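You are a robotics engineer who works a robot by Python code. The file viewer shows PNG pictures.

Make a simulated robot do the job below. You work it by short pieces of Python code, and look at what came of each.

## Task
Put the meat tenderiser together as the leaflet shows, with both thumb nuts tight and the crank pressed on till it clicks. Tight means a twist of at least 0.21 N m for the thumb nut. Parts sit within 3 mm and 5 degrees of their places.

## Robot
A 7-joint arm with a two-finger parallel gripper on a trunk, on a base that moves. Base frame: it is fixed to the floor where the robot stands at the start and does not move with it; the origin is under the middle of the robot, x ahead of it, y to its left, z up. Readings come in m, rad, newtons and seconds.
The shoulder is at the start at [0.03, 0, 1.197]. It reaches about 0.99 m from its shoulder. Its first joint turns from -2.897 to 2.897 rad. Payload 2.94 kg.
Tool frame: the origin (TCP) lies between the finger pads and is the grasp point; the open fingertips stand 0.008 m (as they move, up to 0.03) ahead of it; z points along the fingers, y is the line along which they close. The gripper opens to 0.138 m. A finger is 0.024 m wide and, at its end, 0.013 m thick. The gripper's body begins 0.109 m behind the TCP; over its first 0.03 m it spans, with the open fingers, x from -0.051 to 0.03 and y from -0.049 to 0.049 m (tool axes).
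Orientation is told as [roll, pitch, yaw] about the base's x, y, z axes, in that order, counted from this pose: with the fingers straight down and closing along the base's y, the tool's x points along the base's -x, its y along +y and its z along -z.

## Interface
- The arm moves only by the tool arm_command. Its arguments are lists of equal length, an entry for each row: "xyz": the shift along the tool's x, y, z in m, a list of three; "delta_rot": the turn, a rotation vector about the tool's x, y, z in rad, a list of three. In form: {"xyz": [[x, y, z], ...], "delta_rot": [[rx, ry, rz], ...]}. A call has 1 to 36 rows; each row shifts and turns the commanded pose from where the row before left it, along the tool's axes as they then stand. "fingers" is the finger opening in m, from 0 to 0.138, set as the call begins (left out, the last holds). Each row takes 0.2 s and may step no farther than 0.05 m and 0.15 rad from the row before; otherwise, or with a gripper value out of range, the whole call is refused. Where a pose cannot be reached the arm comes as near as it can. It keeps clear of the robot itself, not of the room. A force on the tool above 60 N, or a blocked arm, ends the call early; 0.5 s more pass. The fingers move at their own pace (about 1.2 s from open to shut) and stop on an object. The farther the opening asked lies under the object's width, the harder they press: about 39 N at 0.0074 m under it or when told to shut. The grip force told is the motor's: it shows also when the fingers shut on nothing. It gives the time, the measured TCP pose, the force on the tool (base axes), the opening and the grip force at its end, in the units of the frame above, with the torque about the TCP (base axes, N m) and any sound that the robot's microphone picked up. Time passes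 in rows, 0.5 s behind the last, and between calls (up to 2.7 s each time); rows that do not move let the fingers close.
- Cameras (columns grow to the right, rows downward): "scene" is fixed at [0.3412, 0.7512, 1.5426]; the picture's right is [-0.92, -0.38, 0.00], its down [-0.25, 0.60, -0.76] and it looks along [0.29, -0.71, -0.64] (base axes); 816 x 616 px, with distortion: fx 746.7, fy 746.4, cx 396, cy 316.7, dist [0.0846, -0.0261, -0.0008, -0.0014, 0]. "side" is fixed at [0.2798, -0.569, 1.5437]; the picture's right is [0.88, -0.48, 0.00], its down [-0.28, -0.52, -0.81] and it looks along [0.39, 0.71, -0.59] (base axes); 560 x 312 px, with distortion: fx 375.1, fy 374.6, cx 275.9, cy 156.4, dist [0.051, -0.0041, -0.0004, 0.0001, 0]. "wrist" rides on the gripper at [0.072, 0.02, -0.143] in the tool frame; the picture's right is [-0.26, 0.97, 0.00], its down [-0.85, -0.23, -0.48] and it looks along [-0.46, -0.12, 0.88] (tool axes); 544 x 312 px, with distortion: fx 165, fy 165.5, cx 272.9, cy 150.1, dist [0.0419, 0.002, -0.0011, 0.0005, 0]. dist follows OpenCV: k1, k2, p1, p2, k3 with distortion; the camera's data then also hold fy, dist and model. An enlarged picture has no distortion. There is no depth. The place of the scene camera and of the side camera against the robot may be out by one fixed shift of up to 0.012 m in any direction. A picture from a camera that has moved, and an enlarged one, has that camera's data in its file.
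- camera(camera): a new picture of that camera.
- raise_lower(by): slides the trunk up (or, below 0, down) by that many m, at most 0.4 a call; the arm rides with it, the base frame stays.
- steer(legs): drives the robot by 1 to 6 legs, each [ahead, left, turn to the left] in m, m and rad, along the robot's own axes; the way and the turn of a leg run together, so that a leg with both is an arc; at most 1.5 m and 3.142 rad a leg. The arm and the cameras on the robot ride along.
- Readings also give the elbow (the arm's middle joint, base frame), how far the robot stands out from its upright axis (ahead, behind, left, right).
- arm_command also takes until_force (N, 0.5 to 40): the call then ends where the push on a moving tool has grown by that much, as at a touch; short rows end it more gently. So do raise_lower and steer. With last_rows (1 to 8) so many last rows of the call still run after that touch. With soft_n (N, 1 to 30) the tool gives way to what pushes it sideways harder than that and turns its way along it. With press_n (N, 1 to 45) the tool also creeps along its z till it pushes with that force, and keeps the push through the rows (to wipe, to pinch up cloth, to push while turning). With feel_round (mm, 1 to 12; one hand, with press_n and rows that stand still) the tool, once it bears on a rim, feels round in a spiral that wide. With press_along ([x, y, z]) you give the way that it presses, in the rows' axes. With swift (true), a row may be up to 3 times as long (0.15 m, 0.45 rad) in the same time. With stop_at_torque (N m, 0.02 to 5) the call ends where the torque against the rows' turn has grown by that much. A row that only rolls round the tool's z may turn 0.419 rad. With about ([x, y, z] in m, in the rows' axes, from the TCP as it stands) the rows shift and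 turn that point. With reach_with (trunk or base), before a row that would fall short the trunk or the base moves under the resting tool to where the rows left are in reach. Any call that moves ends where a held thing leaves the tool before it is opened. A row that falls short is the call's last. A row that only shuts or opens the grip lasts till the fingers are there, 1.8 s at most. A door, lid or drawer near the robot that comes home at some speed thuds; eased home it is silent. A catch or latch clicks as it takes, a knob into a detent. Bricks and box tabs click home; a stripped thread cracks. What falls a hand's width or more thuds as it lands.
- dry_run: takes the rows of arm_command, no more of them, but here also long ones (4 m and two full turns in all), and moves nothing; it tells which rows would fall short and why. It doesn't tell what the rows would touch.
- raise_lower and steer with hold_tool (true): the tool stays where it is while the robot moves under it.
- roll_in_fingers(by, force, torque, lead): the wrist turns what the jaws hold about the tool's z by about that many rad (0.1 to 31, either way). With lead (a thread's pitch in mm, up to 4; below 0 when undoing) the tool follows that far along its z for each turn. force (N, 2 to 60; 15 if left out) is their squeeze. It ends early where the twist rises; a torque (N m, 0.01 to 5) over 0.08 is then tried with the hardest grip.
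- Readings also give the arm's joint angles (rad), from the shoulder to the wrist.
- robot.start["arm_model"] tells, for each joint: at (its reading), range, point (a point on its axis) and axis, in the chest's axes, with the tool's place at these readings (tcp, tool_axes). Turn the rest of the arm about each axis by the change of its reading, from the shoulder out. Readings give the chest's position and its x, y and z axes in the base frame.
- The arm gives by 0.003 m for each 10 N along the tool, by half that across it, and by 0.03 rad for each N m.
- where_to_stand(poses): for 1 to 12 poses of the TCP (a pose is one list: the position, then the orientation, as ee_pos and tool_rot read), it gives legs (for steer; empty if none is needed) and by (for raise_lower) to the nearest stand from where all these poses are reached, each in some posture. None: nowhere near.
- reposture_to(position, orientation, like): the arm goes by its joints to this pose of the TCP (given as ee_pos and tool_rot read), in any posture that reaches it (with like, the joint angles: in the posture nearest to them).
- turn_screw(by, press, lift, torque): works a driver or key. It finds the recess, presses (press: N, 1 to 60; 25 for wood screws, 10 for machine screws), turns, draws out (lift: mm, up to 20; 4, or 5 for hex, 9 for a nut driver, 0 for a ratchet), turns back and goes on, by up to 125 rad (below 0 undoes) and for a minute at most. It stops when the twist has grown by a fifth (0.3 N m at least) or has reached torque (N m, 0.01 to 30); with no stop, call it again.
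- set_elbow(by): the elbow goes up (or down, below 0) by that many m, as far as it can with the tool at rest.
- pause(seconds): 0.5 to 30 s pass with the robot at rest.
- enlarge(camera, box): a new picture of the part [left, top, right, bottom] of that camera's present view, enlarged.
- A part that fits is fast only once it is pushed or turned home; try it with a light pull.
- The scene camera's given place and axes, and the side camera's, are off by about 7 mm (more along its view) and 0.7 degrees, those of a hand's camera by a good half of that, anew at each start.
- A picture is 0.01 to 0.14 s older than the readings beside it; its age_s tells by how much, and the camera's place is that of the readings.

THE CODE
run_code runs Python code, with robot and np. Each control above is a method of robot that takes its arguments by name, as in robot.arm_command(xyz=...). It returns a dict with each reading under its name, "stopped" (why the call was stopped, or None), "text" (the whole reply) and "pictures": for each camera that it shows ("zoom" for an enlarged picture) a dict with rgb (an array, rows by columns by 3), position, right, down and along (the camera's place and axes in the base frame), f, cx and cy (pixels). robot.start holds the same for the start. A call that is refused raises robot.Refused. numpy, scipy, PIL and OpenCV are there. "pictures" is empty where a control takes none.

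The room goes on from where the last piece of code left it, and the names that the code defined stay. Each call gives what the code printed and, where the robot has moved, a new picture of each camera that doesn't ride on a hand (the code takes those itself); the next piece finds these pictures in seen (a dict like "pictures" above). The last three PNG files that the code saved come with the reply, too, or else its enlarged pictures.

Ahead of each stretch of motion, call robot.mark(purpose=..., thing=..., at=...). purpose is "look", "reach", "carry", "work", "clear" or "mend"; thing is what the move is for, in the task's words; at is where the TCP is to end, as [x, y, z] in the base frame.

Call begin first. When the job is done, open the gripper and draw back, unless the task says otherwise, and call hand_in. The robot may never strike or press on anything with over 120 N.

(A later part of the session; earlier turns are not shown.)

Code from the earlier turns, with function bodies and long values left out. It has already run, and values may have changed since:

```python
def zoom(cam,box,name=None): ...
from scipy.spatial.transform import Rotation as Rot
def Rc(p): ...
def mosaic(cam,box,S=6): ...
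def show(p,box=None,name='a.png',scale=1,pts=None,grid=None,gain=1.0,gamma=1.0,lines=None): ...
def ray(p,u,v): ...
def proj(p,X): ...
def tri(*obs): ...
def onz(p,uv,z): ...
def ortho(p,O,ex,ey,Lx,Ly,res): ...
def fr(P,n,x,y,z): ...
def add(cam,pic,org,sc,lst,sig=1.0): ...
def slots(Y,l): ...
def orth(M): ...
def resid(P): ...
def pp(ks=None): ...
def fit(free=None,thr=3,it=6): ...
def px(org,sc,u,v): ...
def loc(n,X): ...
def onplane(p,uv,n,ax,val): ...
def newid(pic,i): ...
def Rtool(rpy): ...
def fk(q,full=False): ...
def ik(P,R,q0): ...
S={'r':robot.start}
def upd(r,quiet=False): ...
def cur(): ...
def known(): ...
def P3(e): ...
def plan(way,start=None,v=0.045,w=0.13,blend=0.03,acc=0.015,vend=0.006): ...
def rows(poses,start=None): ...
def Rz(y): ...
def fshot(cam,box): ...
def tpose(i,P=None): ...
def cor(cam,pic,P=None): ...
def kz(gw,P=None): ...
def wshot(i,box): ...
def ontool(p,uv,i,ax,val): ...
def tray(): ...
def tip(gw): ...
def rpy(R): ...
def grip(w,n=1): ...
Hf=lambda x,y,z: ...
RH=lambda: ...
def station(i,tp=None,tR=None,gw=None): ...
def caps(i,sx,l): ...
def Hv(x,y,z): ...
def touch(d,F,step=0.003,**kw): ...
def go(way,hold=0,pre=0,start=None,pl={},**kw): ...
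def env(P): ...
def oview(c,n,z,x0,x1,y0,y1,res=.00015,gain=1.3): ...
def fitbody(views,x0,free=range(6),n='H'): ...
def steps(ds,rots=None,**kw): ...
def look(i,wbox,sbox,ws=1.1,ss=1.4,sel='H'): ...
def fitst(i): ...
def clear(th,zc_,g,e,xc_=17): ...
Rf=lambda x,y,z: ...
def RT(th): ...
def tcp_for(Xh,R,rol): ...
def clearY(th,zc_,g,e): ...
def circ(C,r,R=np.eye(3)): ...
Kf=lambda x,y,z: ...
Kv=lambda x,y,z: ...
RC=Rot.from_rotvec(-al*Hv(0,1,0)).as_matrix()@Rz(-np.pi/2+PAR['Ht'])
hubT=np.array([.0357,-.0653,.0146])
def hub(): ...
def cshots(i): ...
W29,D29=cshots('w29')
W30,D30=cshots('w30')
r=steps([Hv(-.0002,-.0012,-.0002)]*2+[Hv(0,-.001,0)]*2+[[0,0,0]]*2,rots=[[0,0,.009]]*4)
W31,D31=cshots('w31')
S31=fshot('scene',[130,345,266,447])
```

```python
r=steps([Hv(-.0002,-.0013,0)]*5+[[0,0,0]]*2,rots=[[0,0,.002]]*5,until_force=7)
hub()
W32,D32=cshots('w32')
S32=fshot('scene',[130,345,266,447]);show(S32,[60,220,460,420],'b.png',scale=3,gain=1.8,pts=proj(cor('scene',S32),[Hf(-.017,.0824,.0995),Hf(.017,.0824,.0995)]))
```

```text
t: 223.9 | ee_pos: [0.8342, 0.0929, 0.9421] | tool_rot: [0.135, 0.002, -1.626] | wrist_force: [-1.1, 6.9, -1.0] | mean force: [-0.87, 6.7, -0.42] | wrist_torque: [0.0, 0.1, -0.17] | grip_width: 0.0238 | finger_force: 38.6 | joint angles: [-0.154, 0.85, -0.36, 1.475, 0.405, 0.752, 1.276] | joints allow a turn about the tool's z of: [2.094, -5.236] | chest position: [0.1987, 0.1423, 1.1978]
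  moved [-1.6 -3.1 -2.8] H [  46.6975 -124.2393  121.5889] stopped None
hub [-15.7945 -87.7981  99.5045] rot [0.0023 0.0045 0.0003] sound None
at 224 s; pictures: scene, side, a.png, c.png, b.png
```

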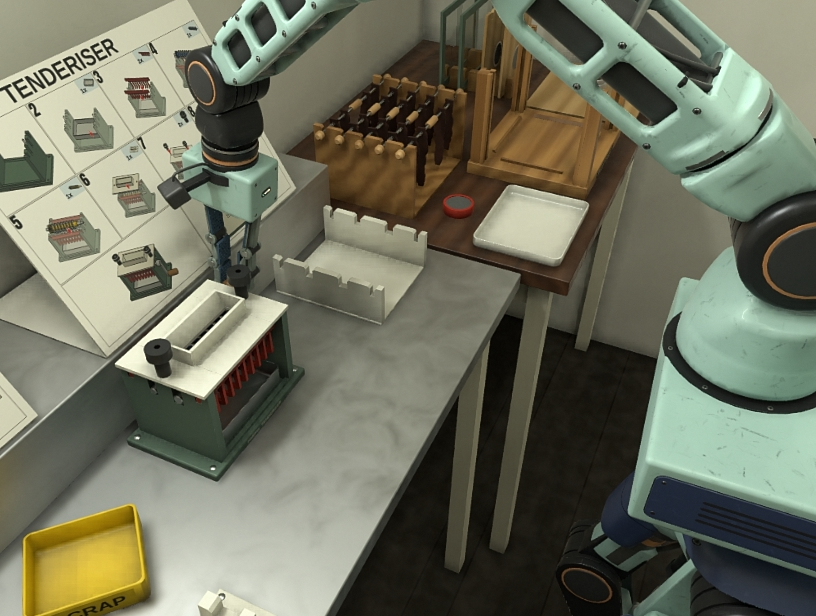

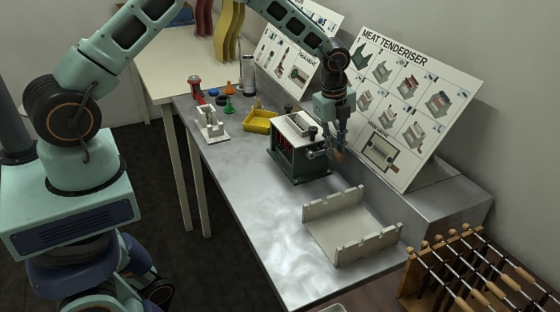

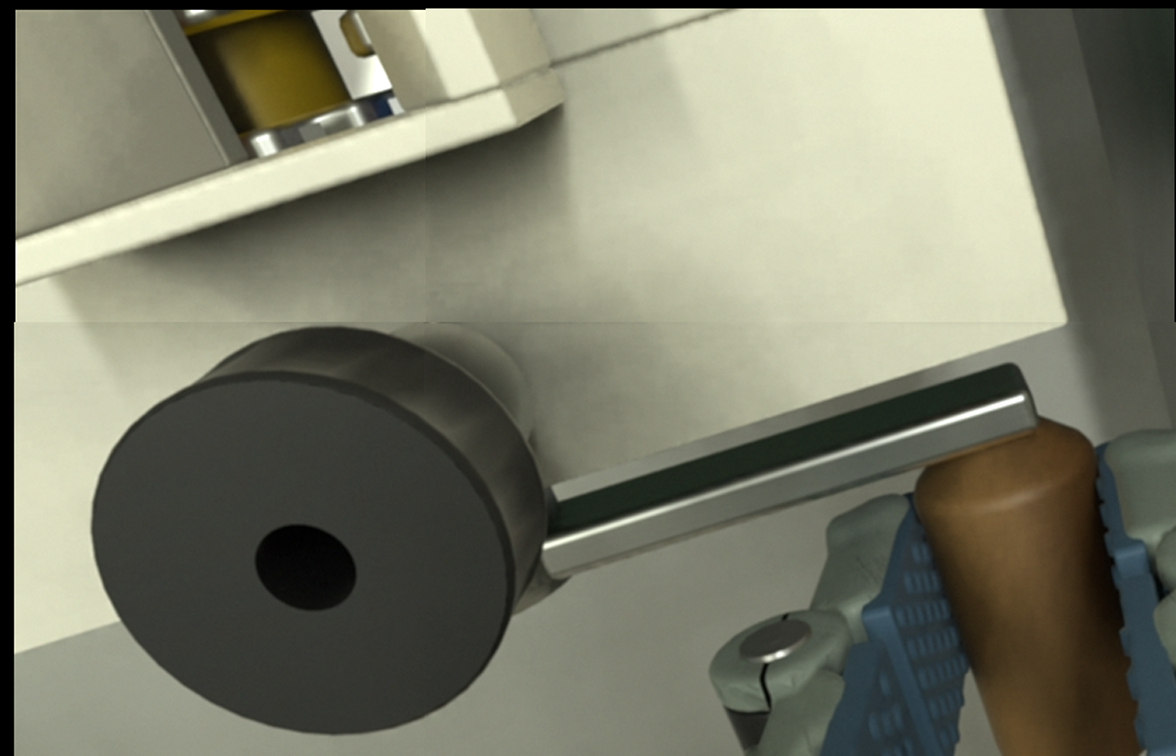

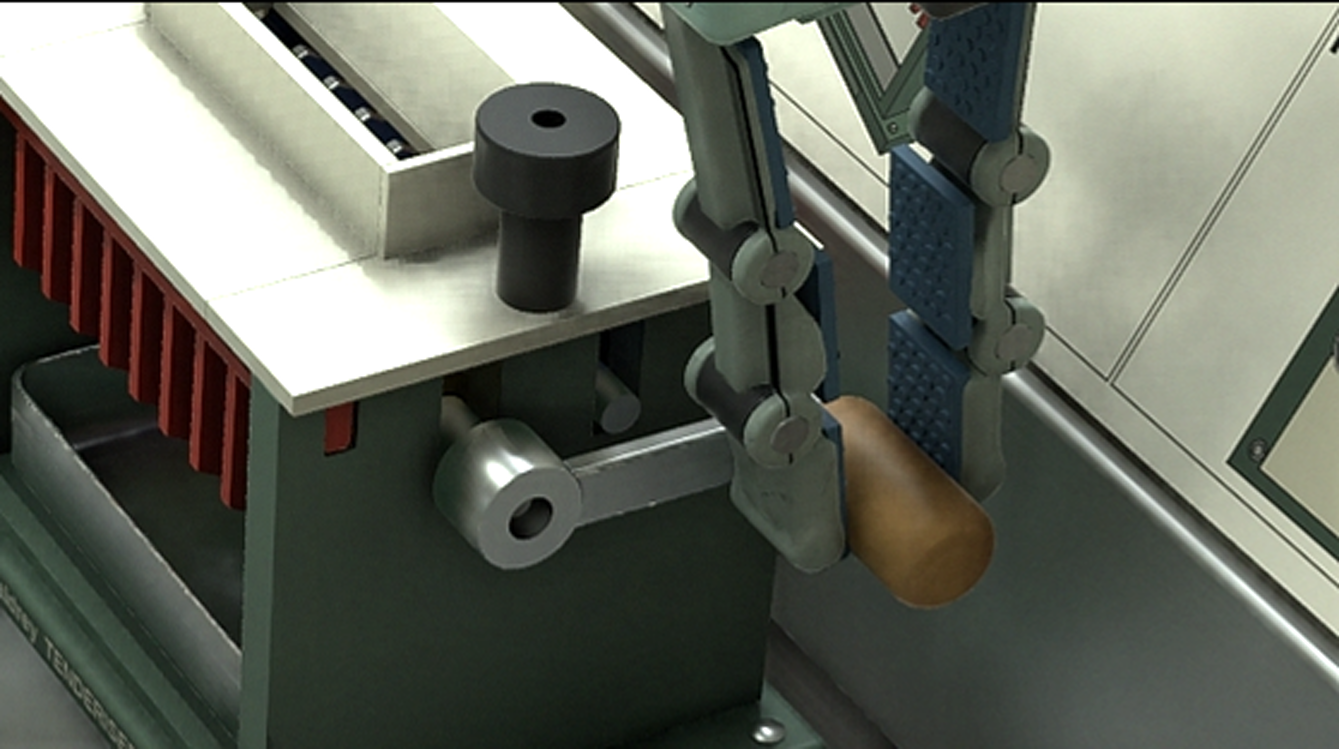

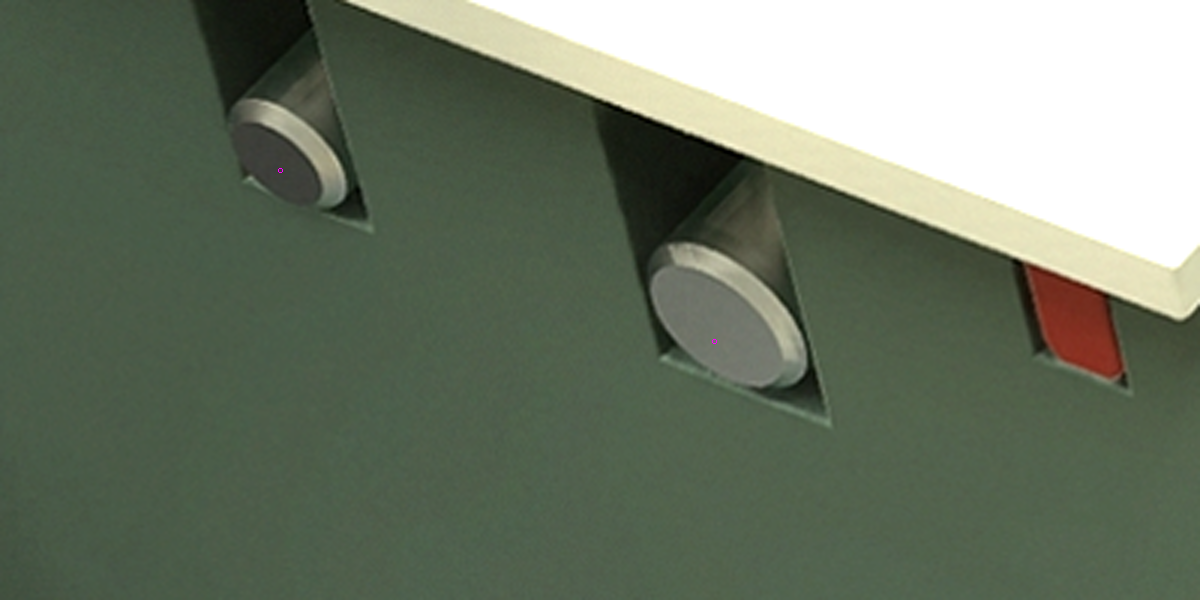

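```python
p,R=cur()
robot.mark(purpose='work',thing='crank',at=(p+Hv(-.066,0,-.066)).tolist())
r=grip(0.0222)
if r['finger_force']<15:
    ph=np.radians([0,5,13,23,34,45,56,67,77,85,90]);P_=np.array([Hv(.066*np.cos(a),0,-.066*np.sin(a)) for a in ph])
    r=steps(list(np.diff(P_,axis=0)),until_force=14)
D33=fshot('side',[272,115,365,190]);show(D33,None,'c.png',scale=2.4,gain=1.7)
```

```text
t: 225.3 | ee_pos: [0.8345, 0.0926, 0.9423] | tool_rot: [0.137, 0.0, -1.626] | wrist_force: [-0.4, -0.5, -1.1] | mean force: [-0.13, 0.26, -0.28] | wrist_torque: [-0.02, 0.0, 0.01] | grip_width: 0.0217 | finger_force: 0.1 | joint angles: [-0.157, 0.85, -0.361, 1.475, 0.403, 0.75, 1.278] | joints allow a turn about the tool's z of: [2.094, -5.236] | chest position: [0.1989, 0.1395, 1.1989]
t: 229.9 | ee_pos: [0.768, 0.0943, 0.8782] | tool_rot: [0.135, -0.001, -1.618] | wrist_force: [1.4, 1.0, 2.1] | wrist_torque: [-0.05, 0.05, 0.01] | grip_width: 0.0217 | finger_force: 0.1 | joint angles: [-0.124, 0.831, -0.283, 1.749, 0.459, 0.487, 1.168] | joints allow a turn about the tool's z of: [2.269, -5.411] | chest position: [0.1988, 0.1395, 1.199]
  moved [-66.5   1.7 -64.1] H [ -19.4781 -126.516    57.6889] stopped None
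at 230 s; pictures: scene, side, c.png
```

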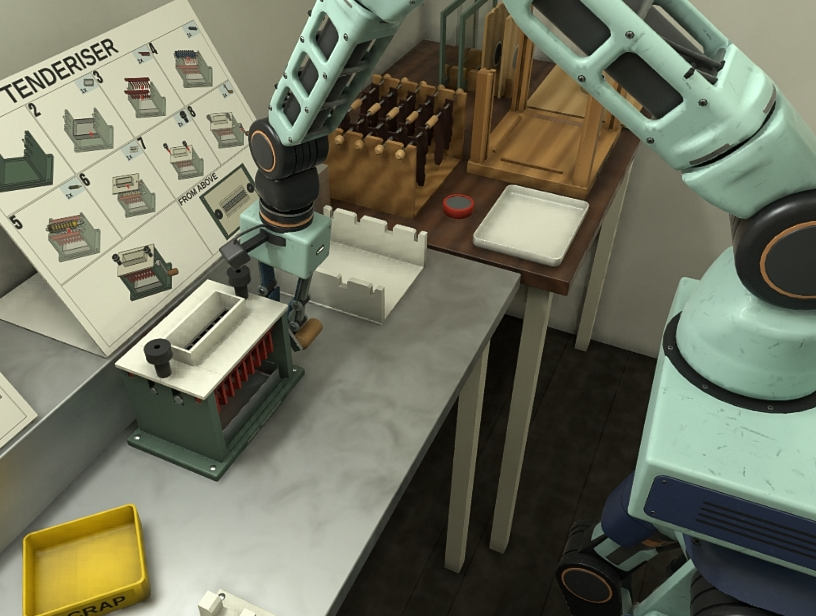

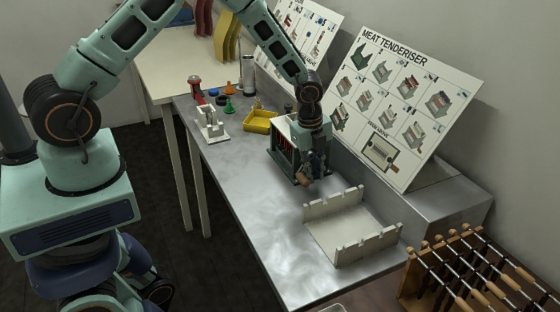

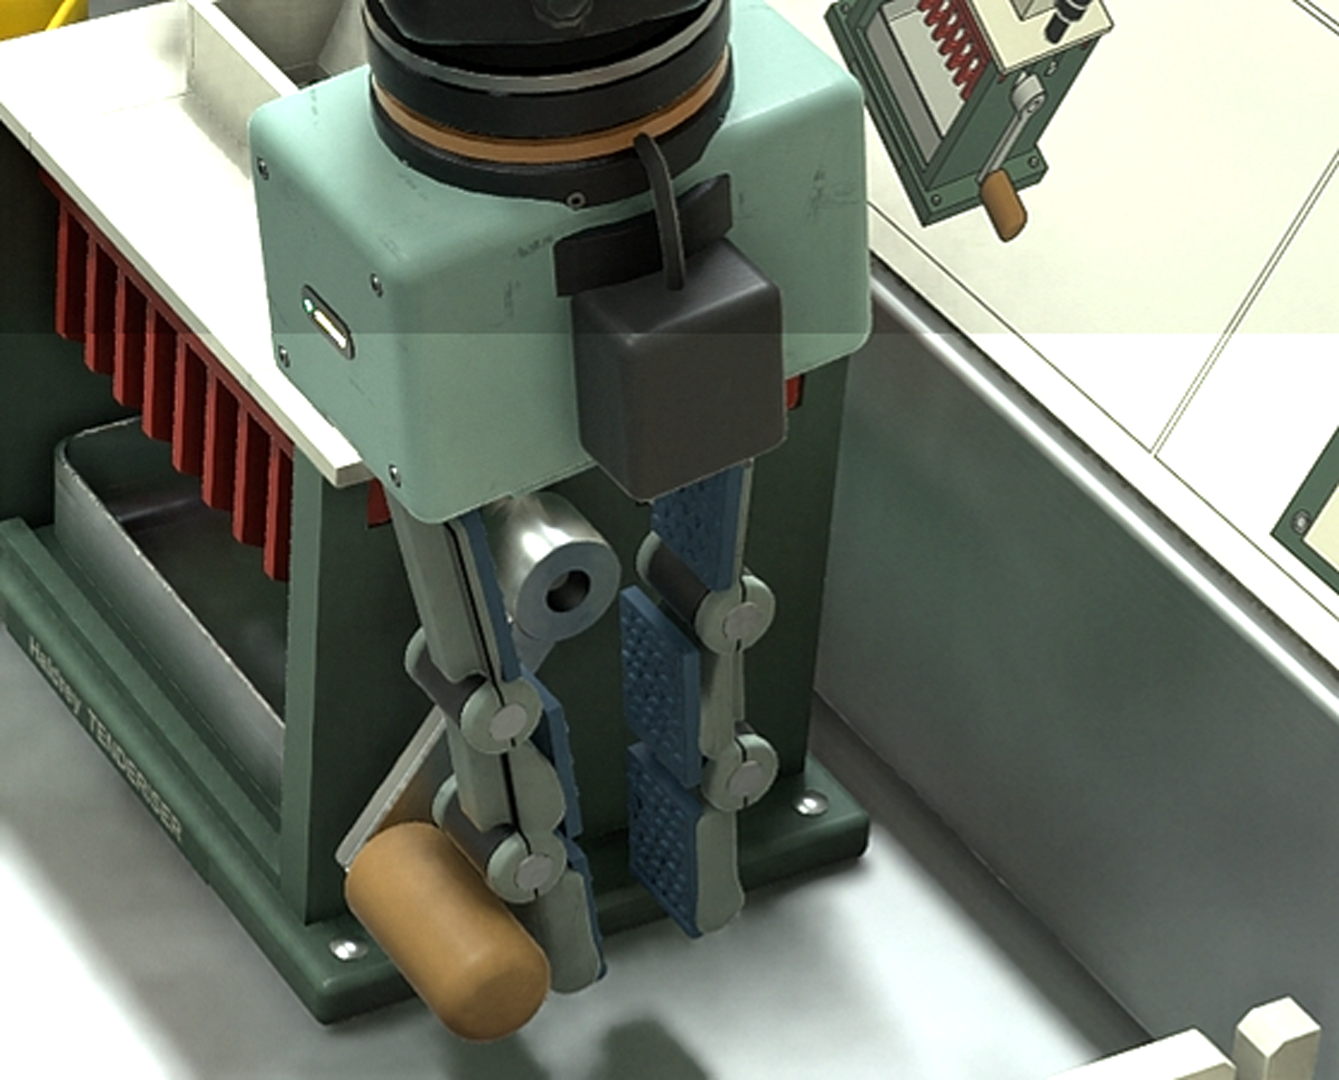

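```python
p,R=cur()
robot.mark(purpose='mend',thing='crank',at=(p+Hv(.046,0,.002)).tolist())
r=steps([Hv(x,0,.0003) for x in (.004,.008,.009,.008,.007,.005,.005)])
D34=fshot('side',[272,135,365,195]);show(D34,None,'c.png',scale=2.4,gain=1.7,lines=[proj(cor('side',D34),[Hf(-.017,-.105,.0995),Hf(-.017,-.105,.0335),Hf(-.017,-.153,.0335)])])
S34=fshot('scene',[220,280,356,382]);show(S34,None,'b.png',scale=1.4,gain=1.6,lines=[proj(cor('scene',S34),[Hf(-.017,-.105,.0995),Hf(-.017,-.105,.0335),Hf(-.017,-.153,.0335)])])
```

```text
t: 231.8 | ee_pos: [0.813, 0.0897, 0.8816] | tool_rot: [0.133, -0.001, -1.616] | wrist_force: [-0.3, -0.8, -0.1] | wrist_torque: [-0.02, 0.03, 0.0] | grip_width: 0.0217 | finger_force: 0.1 | joint angles: [-0.122, 0.918, -0.309, 1.557, 0.443, 0.597, 1.211] | joints allow a turn about the tool's z of: [2.269, -5.236] | chest position: [0.1988, 0.1395, 1.1989]
  moved [45.  -4.6  3.4] H [  25.7078 -128.6111   61.0889] stopped None
at 232 s; pictures: scene, side, c.png, b.png
```

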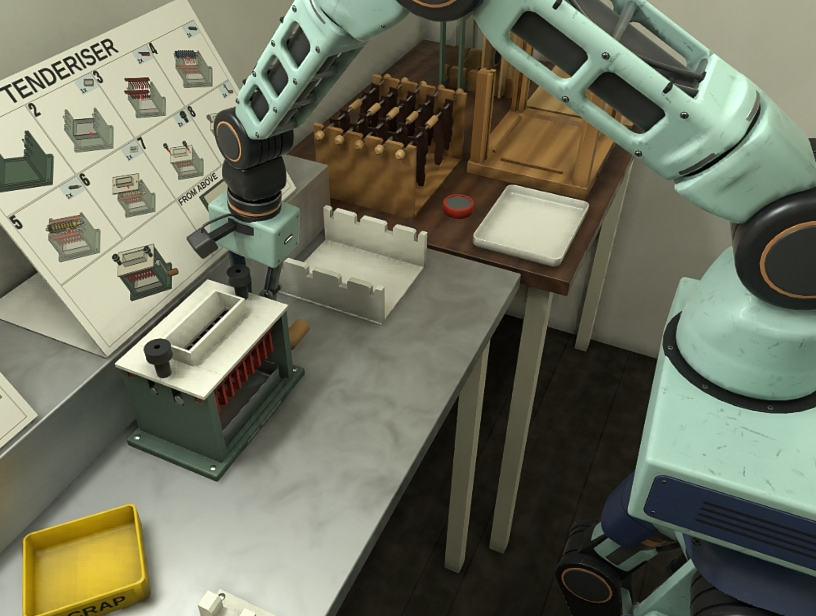

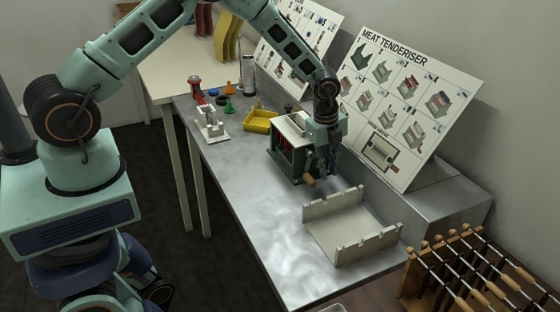

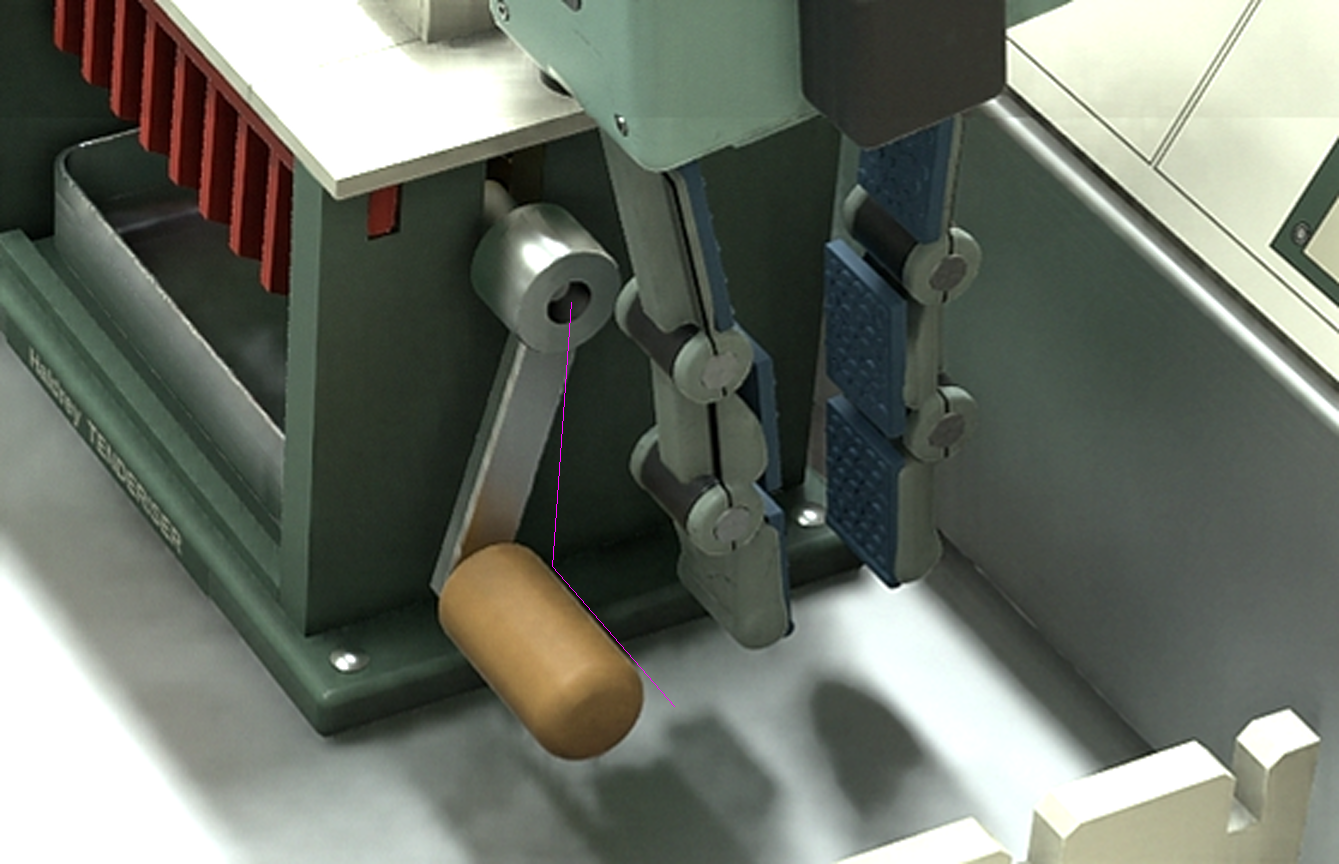

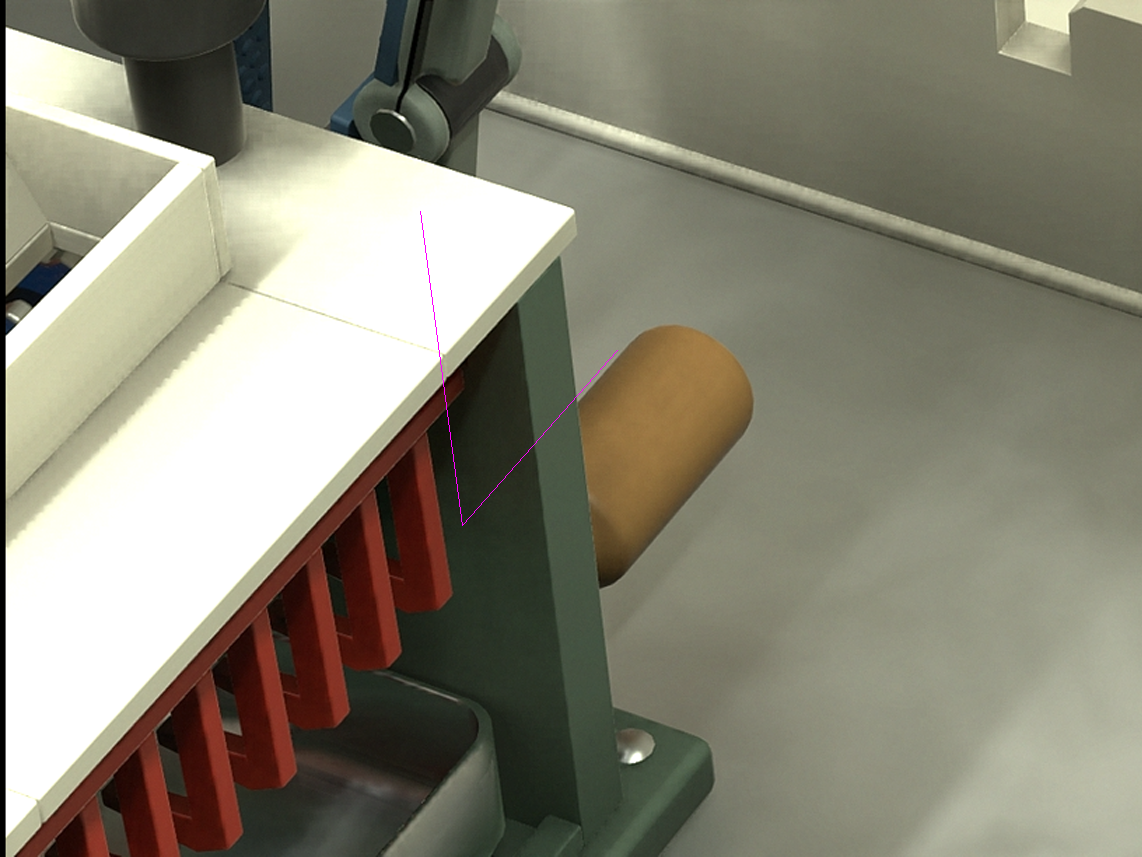

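```python
p,R=cur()
T_=Hf(-.0195,-.129,.060)
robot.mark(purpose='mend',thing='crank',at=T_.tolist())
r=go([(p+Hv(-.003,0,.035),None),(Hf(-.023,-.129,.096),None),(T_,None)],fingers=0.068,pl=dict(blend=[0.018,0.016],v=0.022,acc=0.009,vend=.004))
if not r['stopped'] and np.linalg.norm(r['wrist_force'])<4:
    r=grip(0.027)
print(loc('H',cur()[0])*1000)
D35=fshot('side',[272,140,365,192]);show(D35,None,'c.png',scale=2.4,gain=1.7,lines=[proj(cor('side',D35),[Hf(-.017,-.105,.0995),Hf(-.017,-.105,.0335),Hf(-.017,-.153,.0335)])])
```

```text
t: 233.6 | ee_pos: [0.7678, 0.0944, 0.8778] | tool_rot: [0.133, -0.001, -1.616] | wrist_force: [0.5, -0.1, -0.5] | wrist_torque: [0.03, 0.01, -0.02] | grip_width: 0.0681 | finger_force: 0.1 | joint angles: [-0.126, 0.834, -0.286, 1.744, 0.461, 0.492, 1.168] | joints allow a turn about the tool's z of: [2.269, -5.411] | chest position: [0.1989, 0.1395, 1.1989]
  rows 7 err mm [-0.0403  2.579  -2.7111] stopped None
t: 234.4 | ee_pos: [0.7676, 0.0944, 0.878] | tool_rot: [0.133, -0.001, -1.616] | wrist_force: [-0.9, 0.5, 0.1] | mean force: [-0.03, 0.1, 0.05] | wrist_torque: [0.0, -0.01, 0.02] | grip_width: 0.0265 | finger_force: 0.2 | joint angles: [-0.126, 0.833, -0.286, 1.745, 0.461, 0.49, 1.166] | joints allow a turn about the tool's z of: [2.269, -5.411] | chest position: [0.1988, 0.1395, 1.1989]
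[ -19.8831 -126.4383   57.4889]
at 234 s; pictures: scene, side, c.png
```

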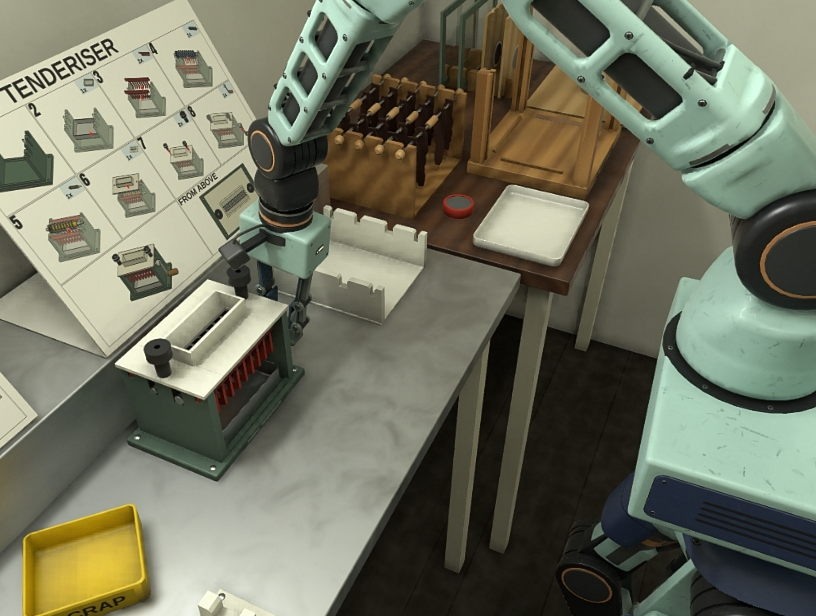

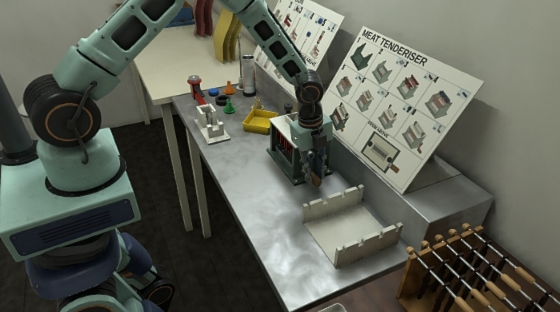

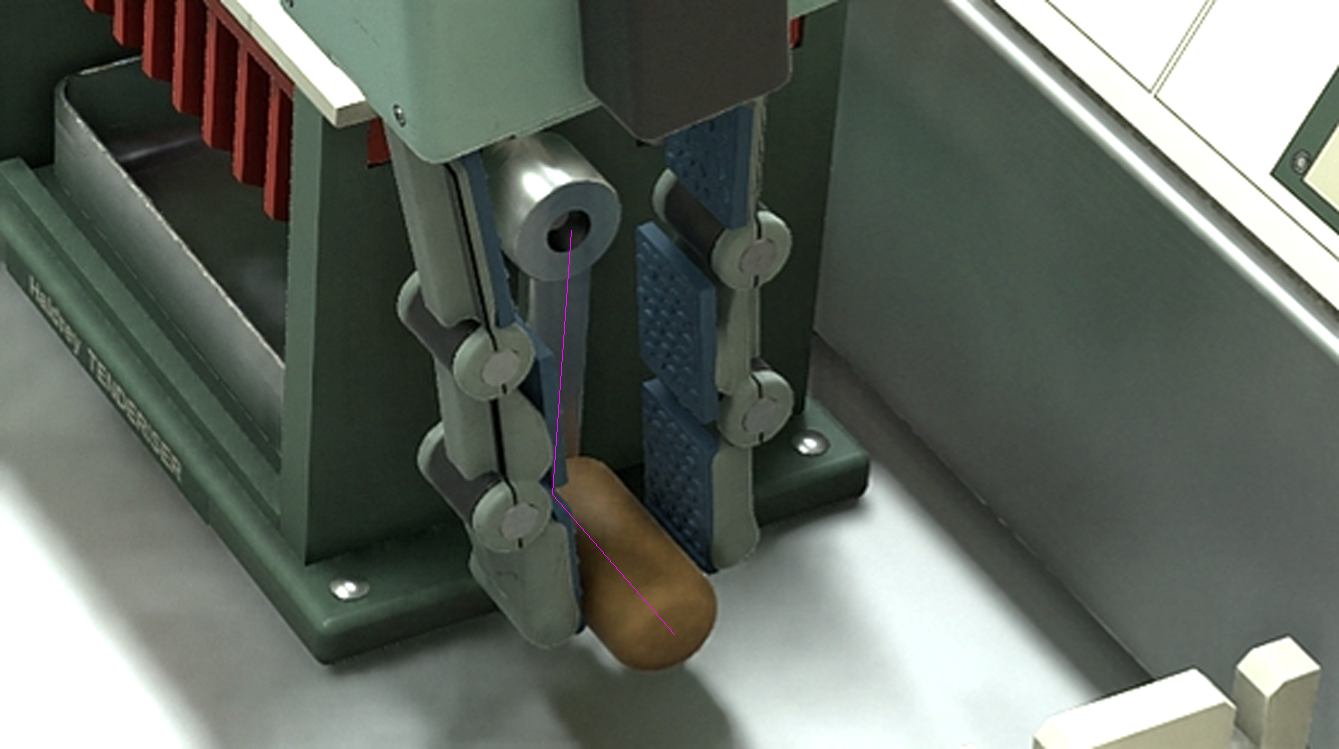

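```python
p,R=cur()
E_=p+Hv(-.12,-.035,.19)
robot.mark(purpose='clear',thing='crank',at=E_.tolist())
r=go([(p+Hv(-.008,-.012,.085),None),(E_,None)],pre=1,fingers=0.07,pl=dict(blend=0.04,v=0.04,acc=0.012))
F1=mosaic('scene',[105,255,315,485]);F2=mosaic('side',[258,98,351,196])
show(F1,None,'a.png',scale=1,gain=1.5)
show(F2,None,'c.png',scale=2.2,gain=1.7,lines=[proj(cor('side',F2),[Hf(-.017,-.105,.0995),Hf(-.017,-.105,.0335),Hf(-.017,-.153,.0335)])])
W36=wshot('w36',[290,0,500,170]);show(W36,None,'b.png',scale=1,gain=1.5)
```

```text
t: 237.4 | ee_pos: [0.6462, 0.0637, 1.0684] | tool_rot: [0.135, -0.001, -1.616] | wrist_force: [-0.3, -0.7, 0.2] | wrist_torque: [0.01, 0.0, 0.01] | grip_width: 0.0698 | finger_force: 0.1 | joint angles: [-0.262, 0.22, -0.504, 2.1, 0.197, 0.724, 1.255] | joints allow a turn about the tool's z of: [2.443, -4.538] | chest position: [0.1987, 0.1395, 1.1989]
  rows 11 err mm [ 0.3577 -2.4148  0.4   ] stopped None
at 238 s; pictures: scene, side, a.png, c.png, b.png
```

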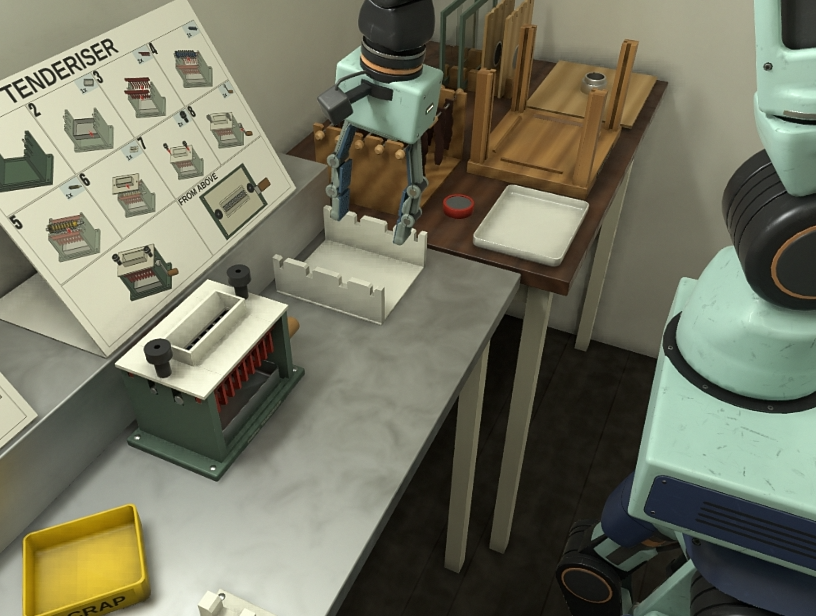

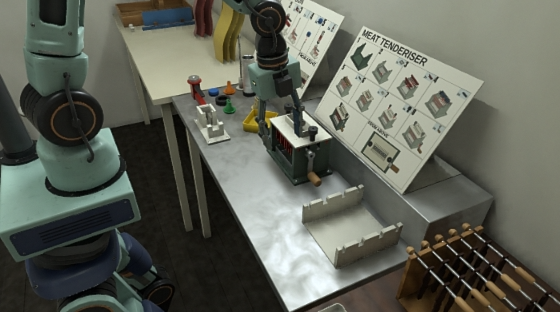

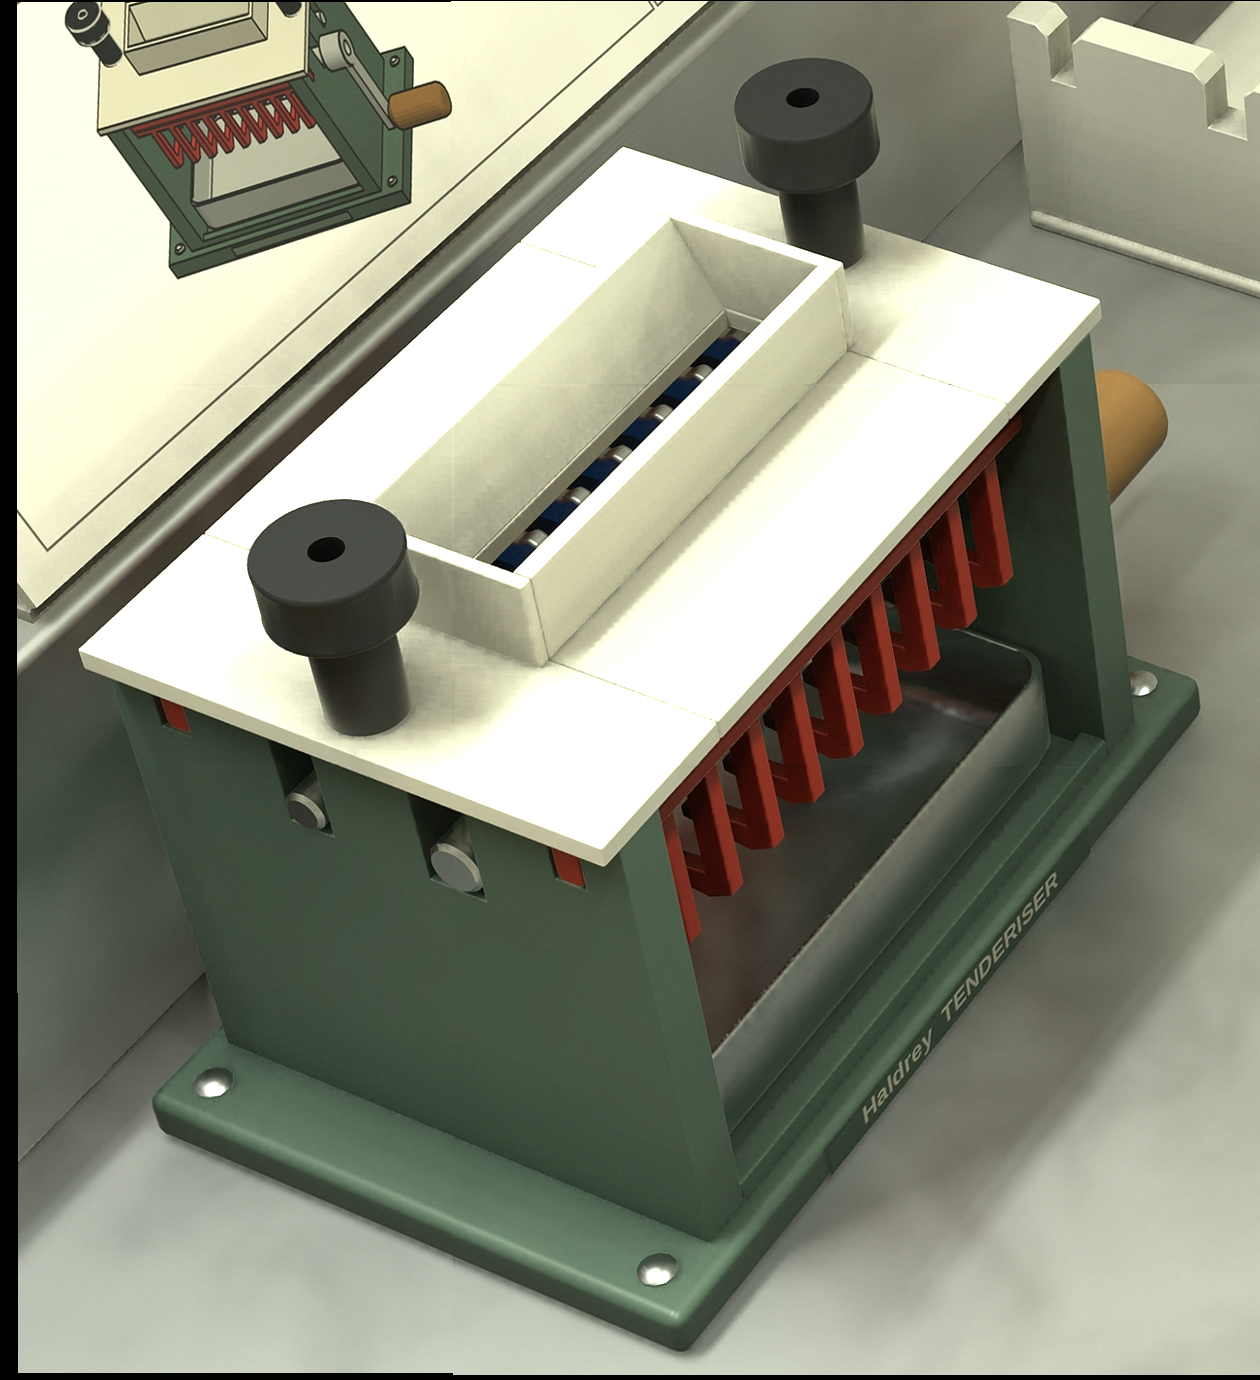

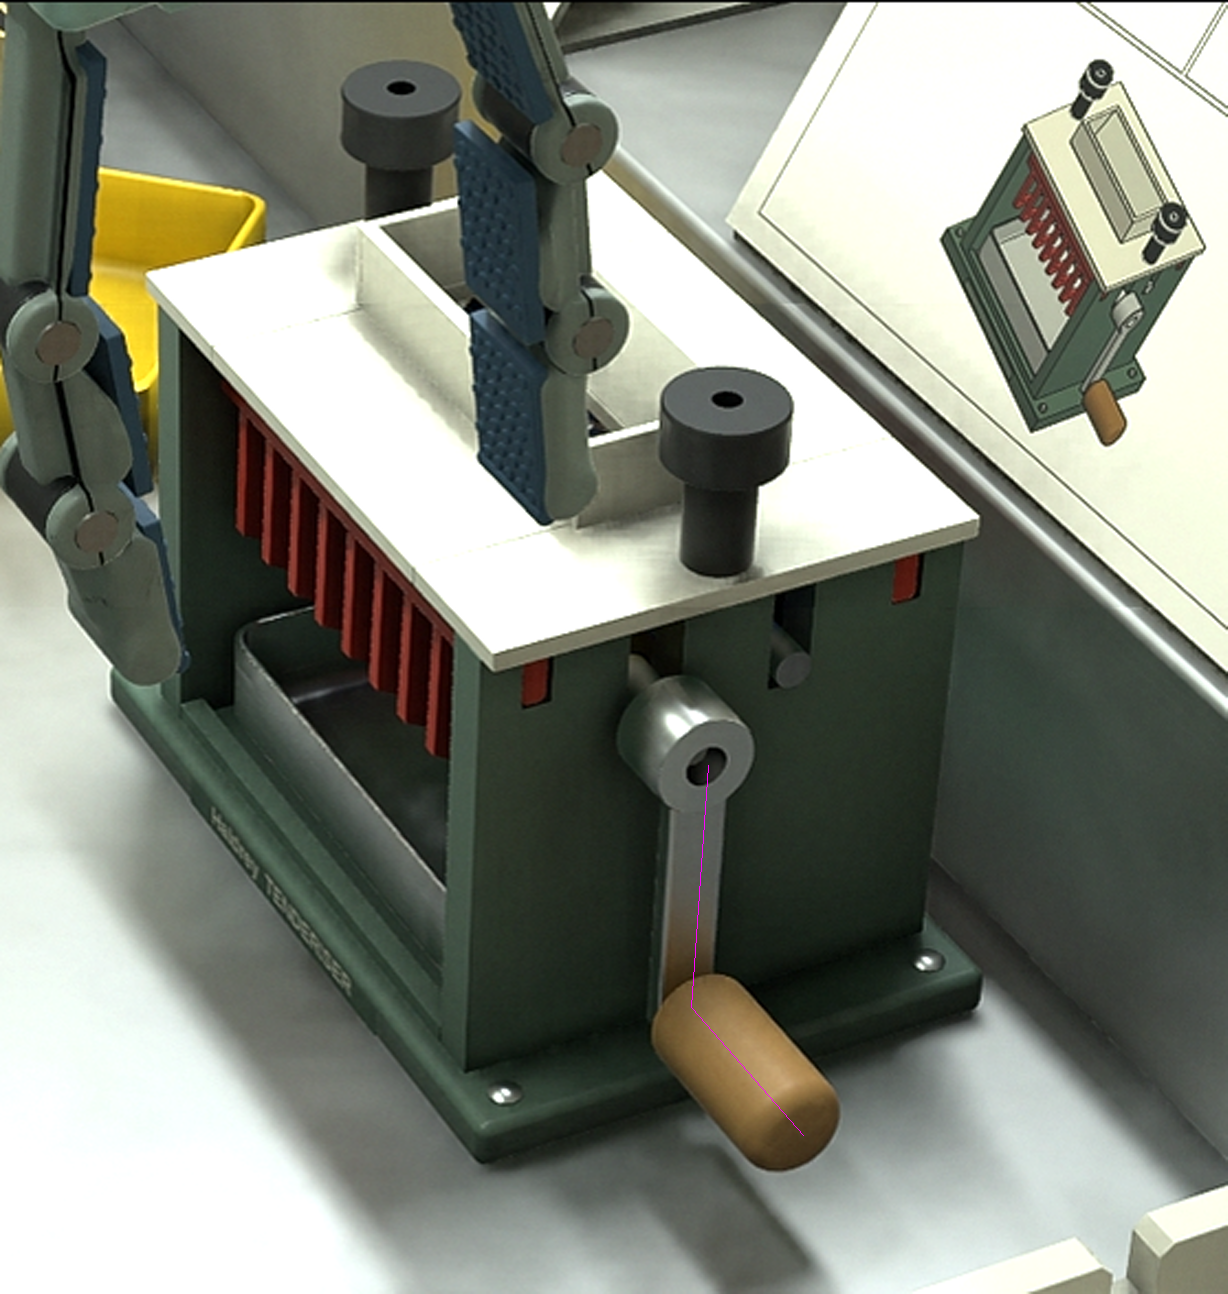

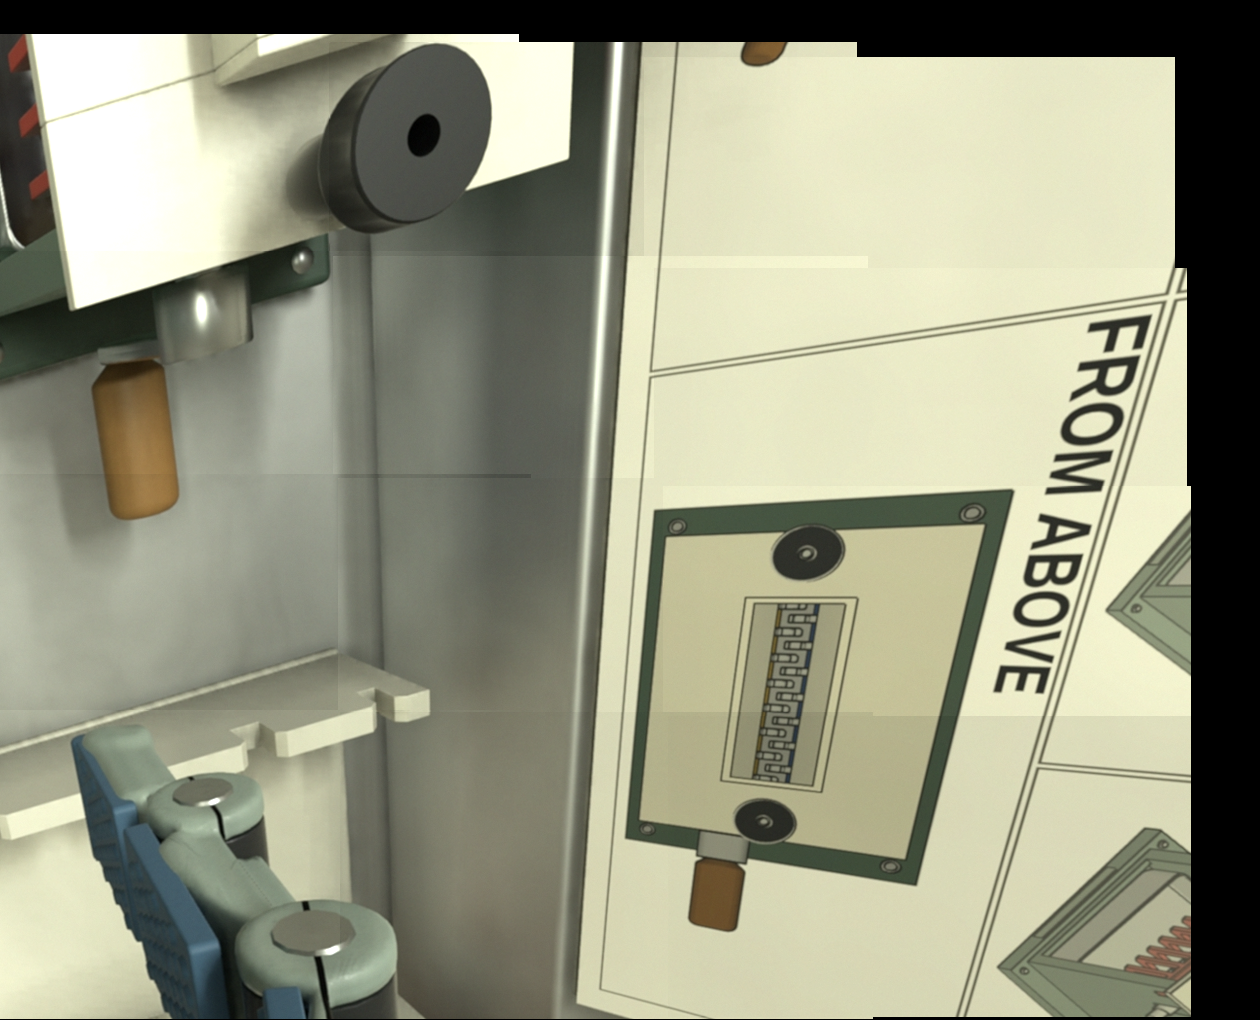

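```python
s=cor('scene',F1);d=cor('side',F2)
print('yellow left end',onplane(s,(453,870),'H',2,.0996)*1000,'blue left end',onplane(s,(305,813),'H',2,.0996)*1000)
print('hub outer',onplane(d,px((0,0),2.2,707,766),'H',2,.0997)*1000)
print('at the snap: left end',onplane(cor('scene',S31),px((60,220),3,713,347),'H',2,.0996)*1000,'hub',onplane(cor('side',D31),px((0,0),2.4,527,513),'H',2,.0997)*1000)
for a,b in [((325,549),(401,88)),((802,97),(727,400)),((604,851),(146,273)),((1100,301),(494,654))]:
    print(loc('H',tri((s,a),(d,px((0,0),2.2,*b)))[0])*1000)
```

```text
yellow left end [-17.4297  81.3422  99.6   ] blue left end [17.1926 81.585  99.6   ]
hub outer [ -17.4145 -105.1071   99.7   ]
at the snap: left end [-17.3257  82.9065  99.6   ] hub [ -16.3604 -103.4631   99.7   ]
[  0.1602  75.0968 169.5623]
[  0.2071 -74.9828 169.4415]
[-60.7096  85.8336 129.3632]
[-59.5048 -85.8796 129.1386]
at 238 s; pictures: none, as the robot has not moved
```

Request:
hand_in()

```text
Handed in.
```

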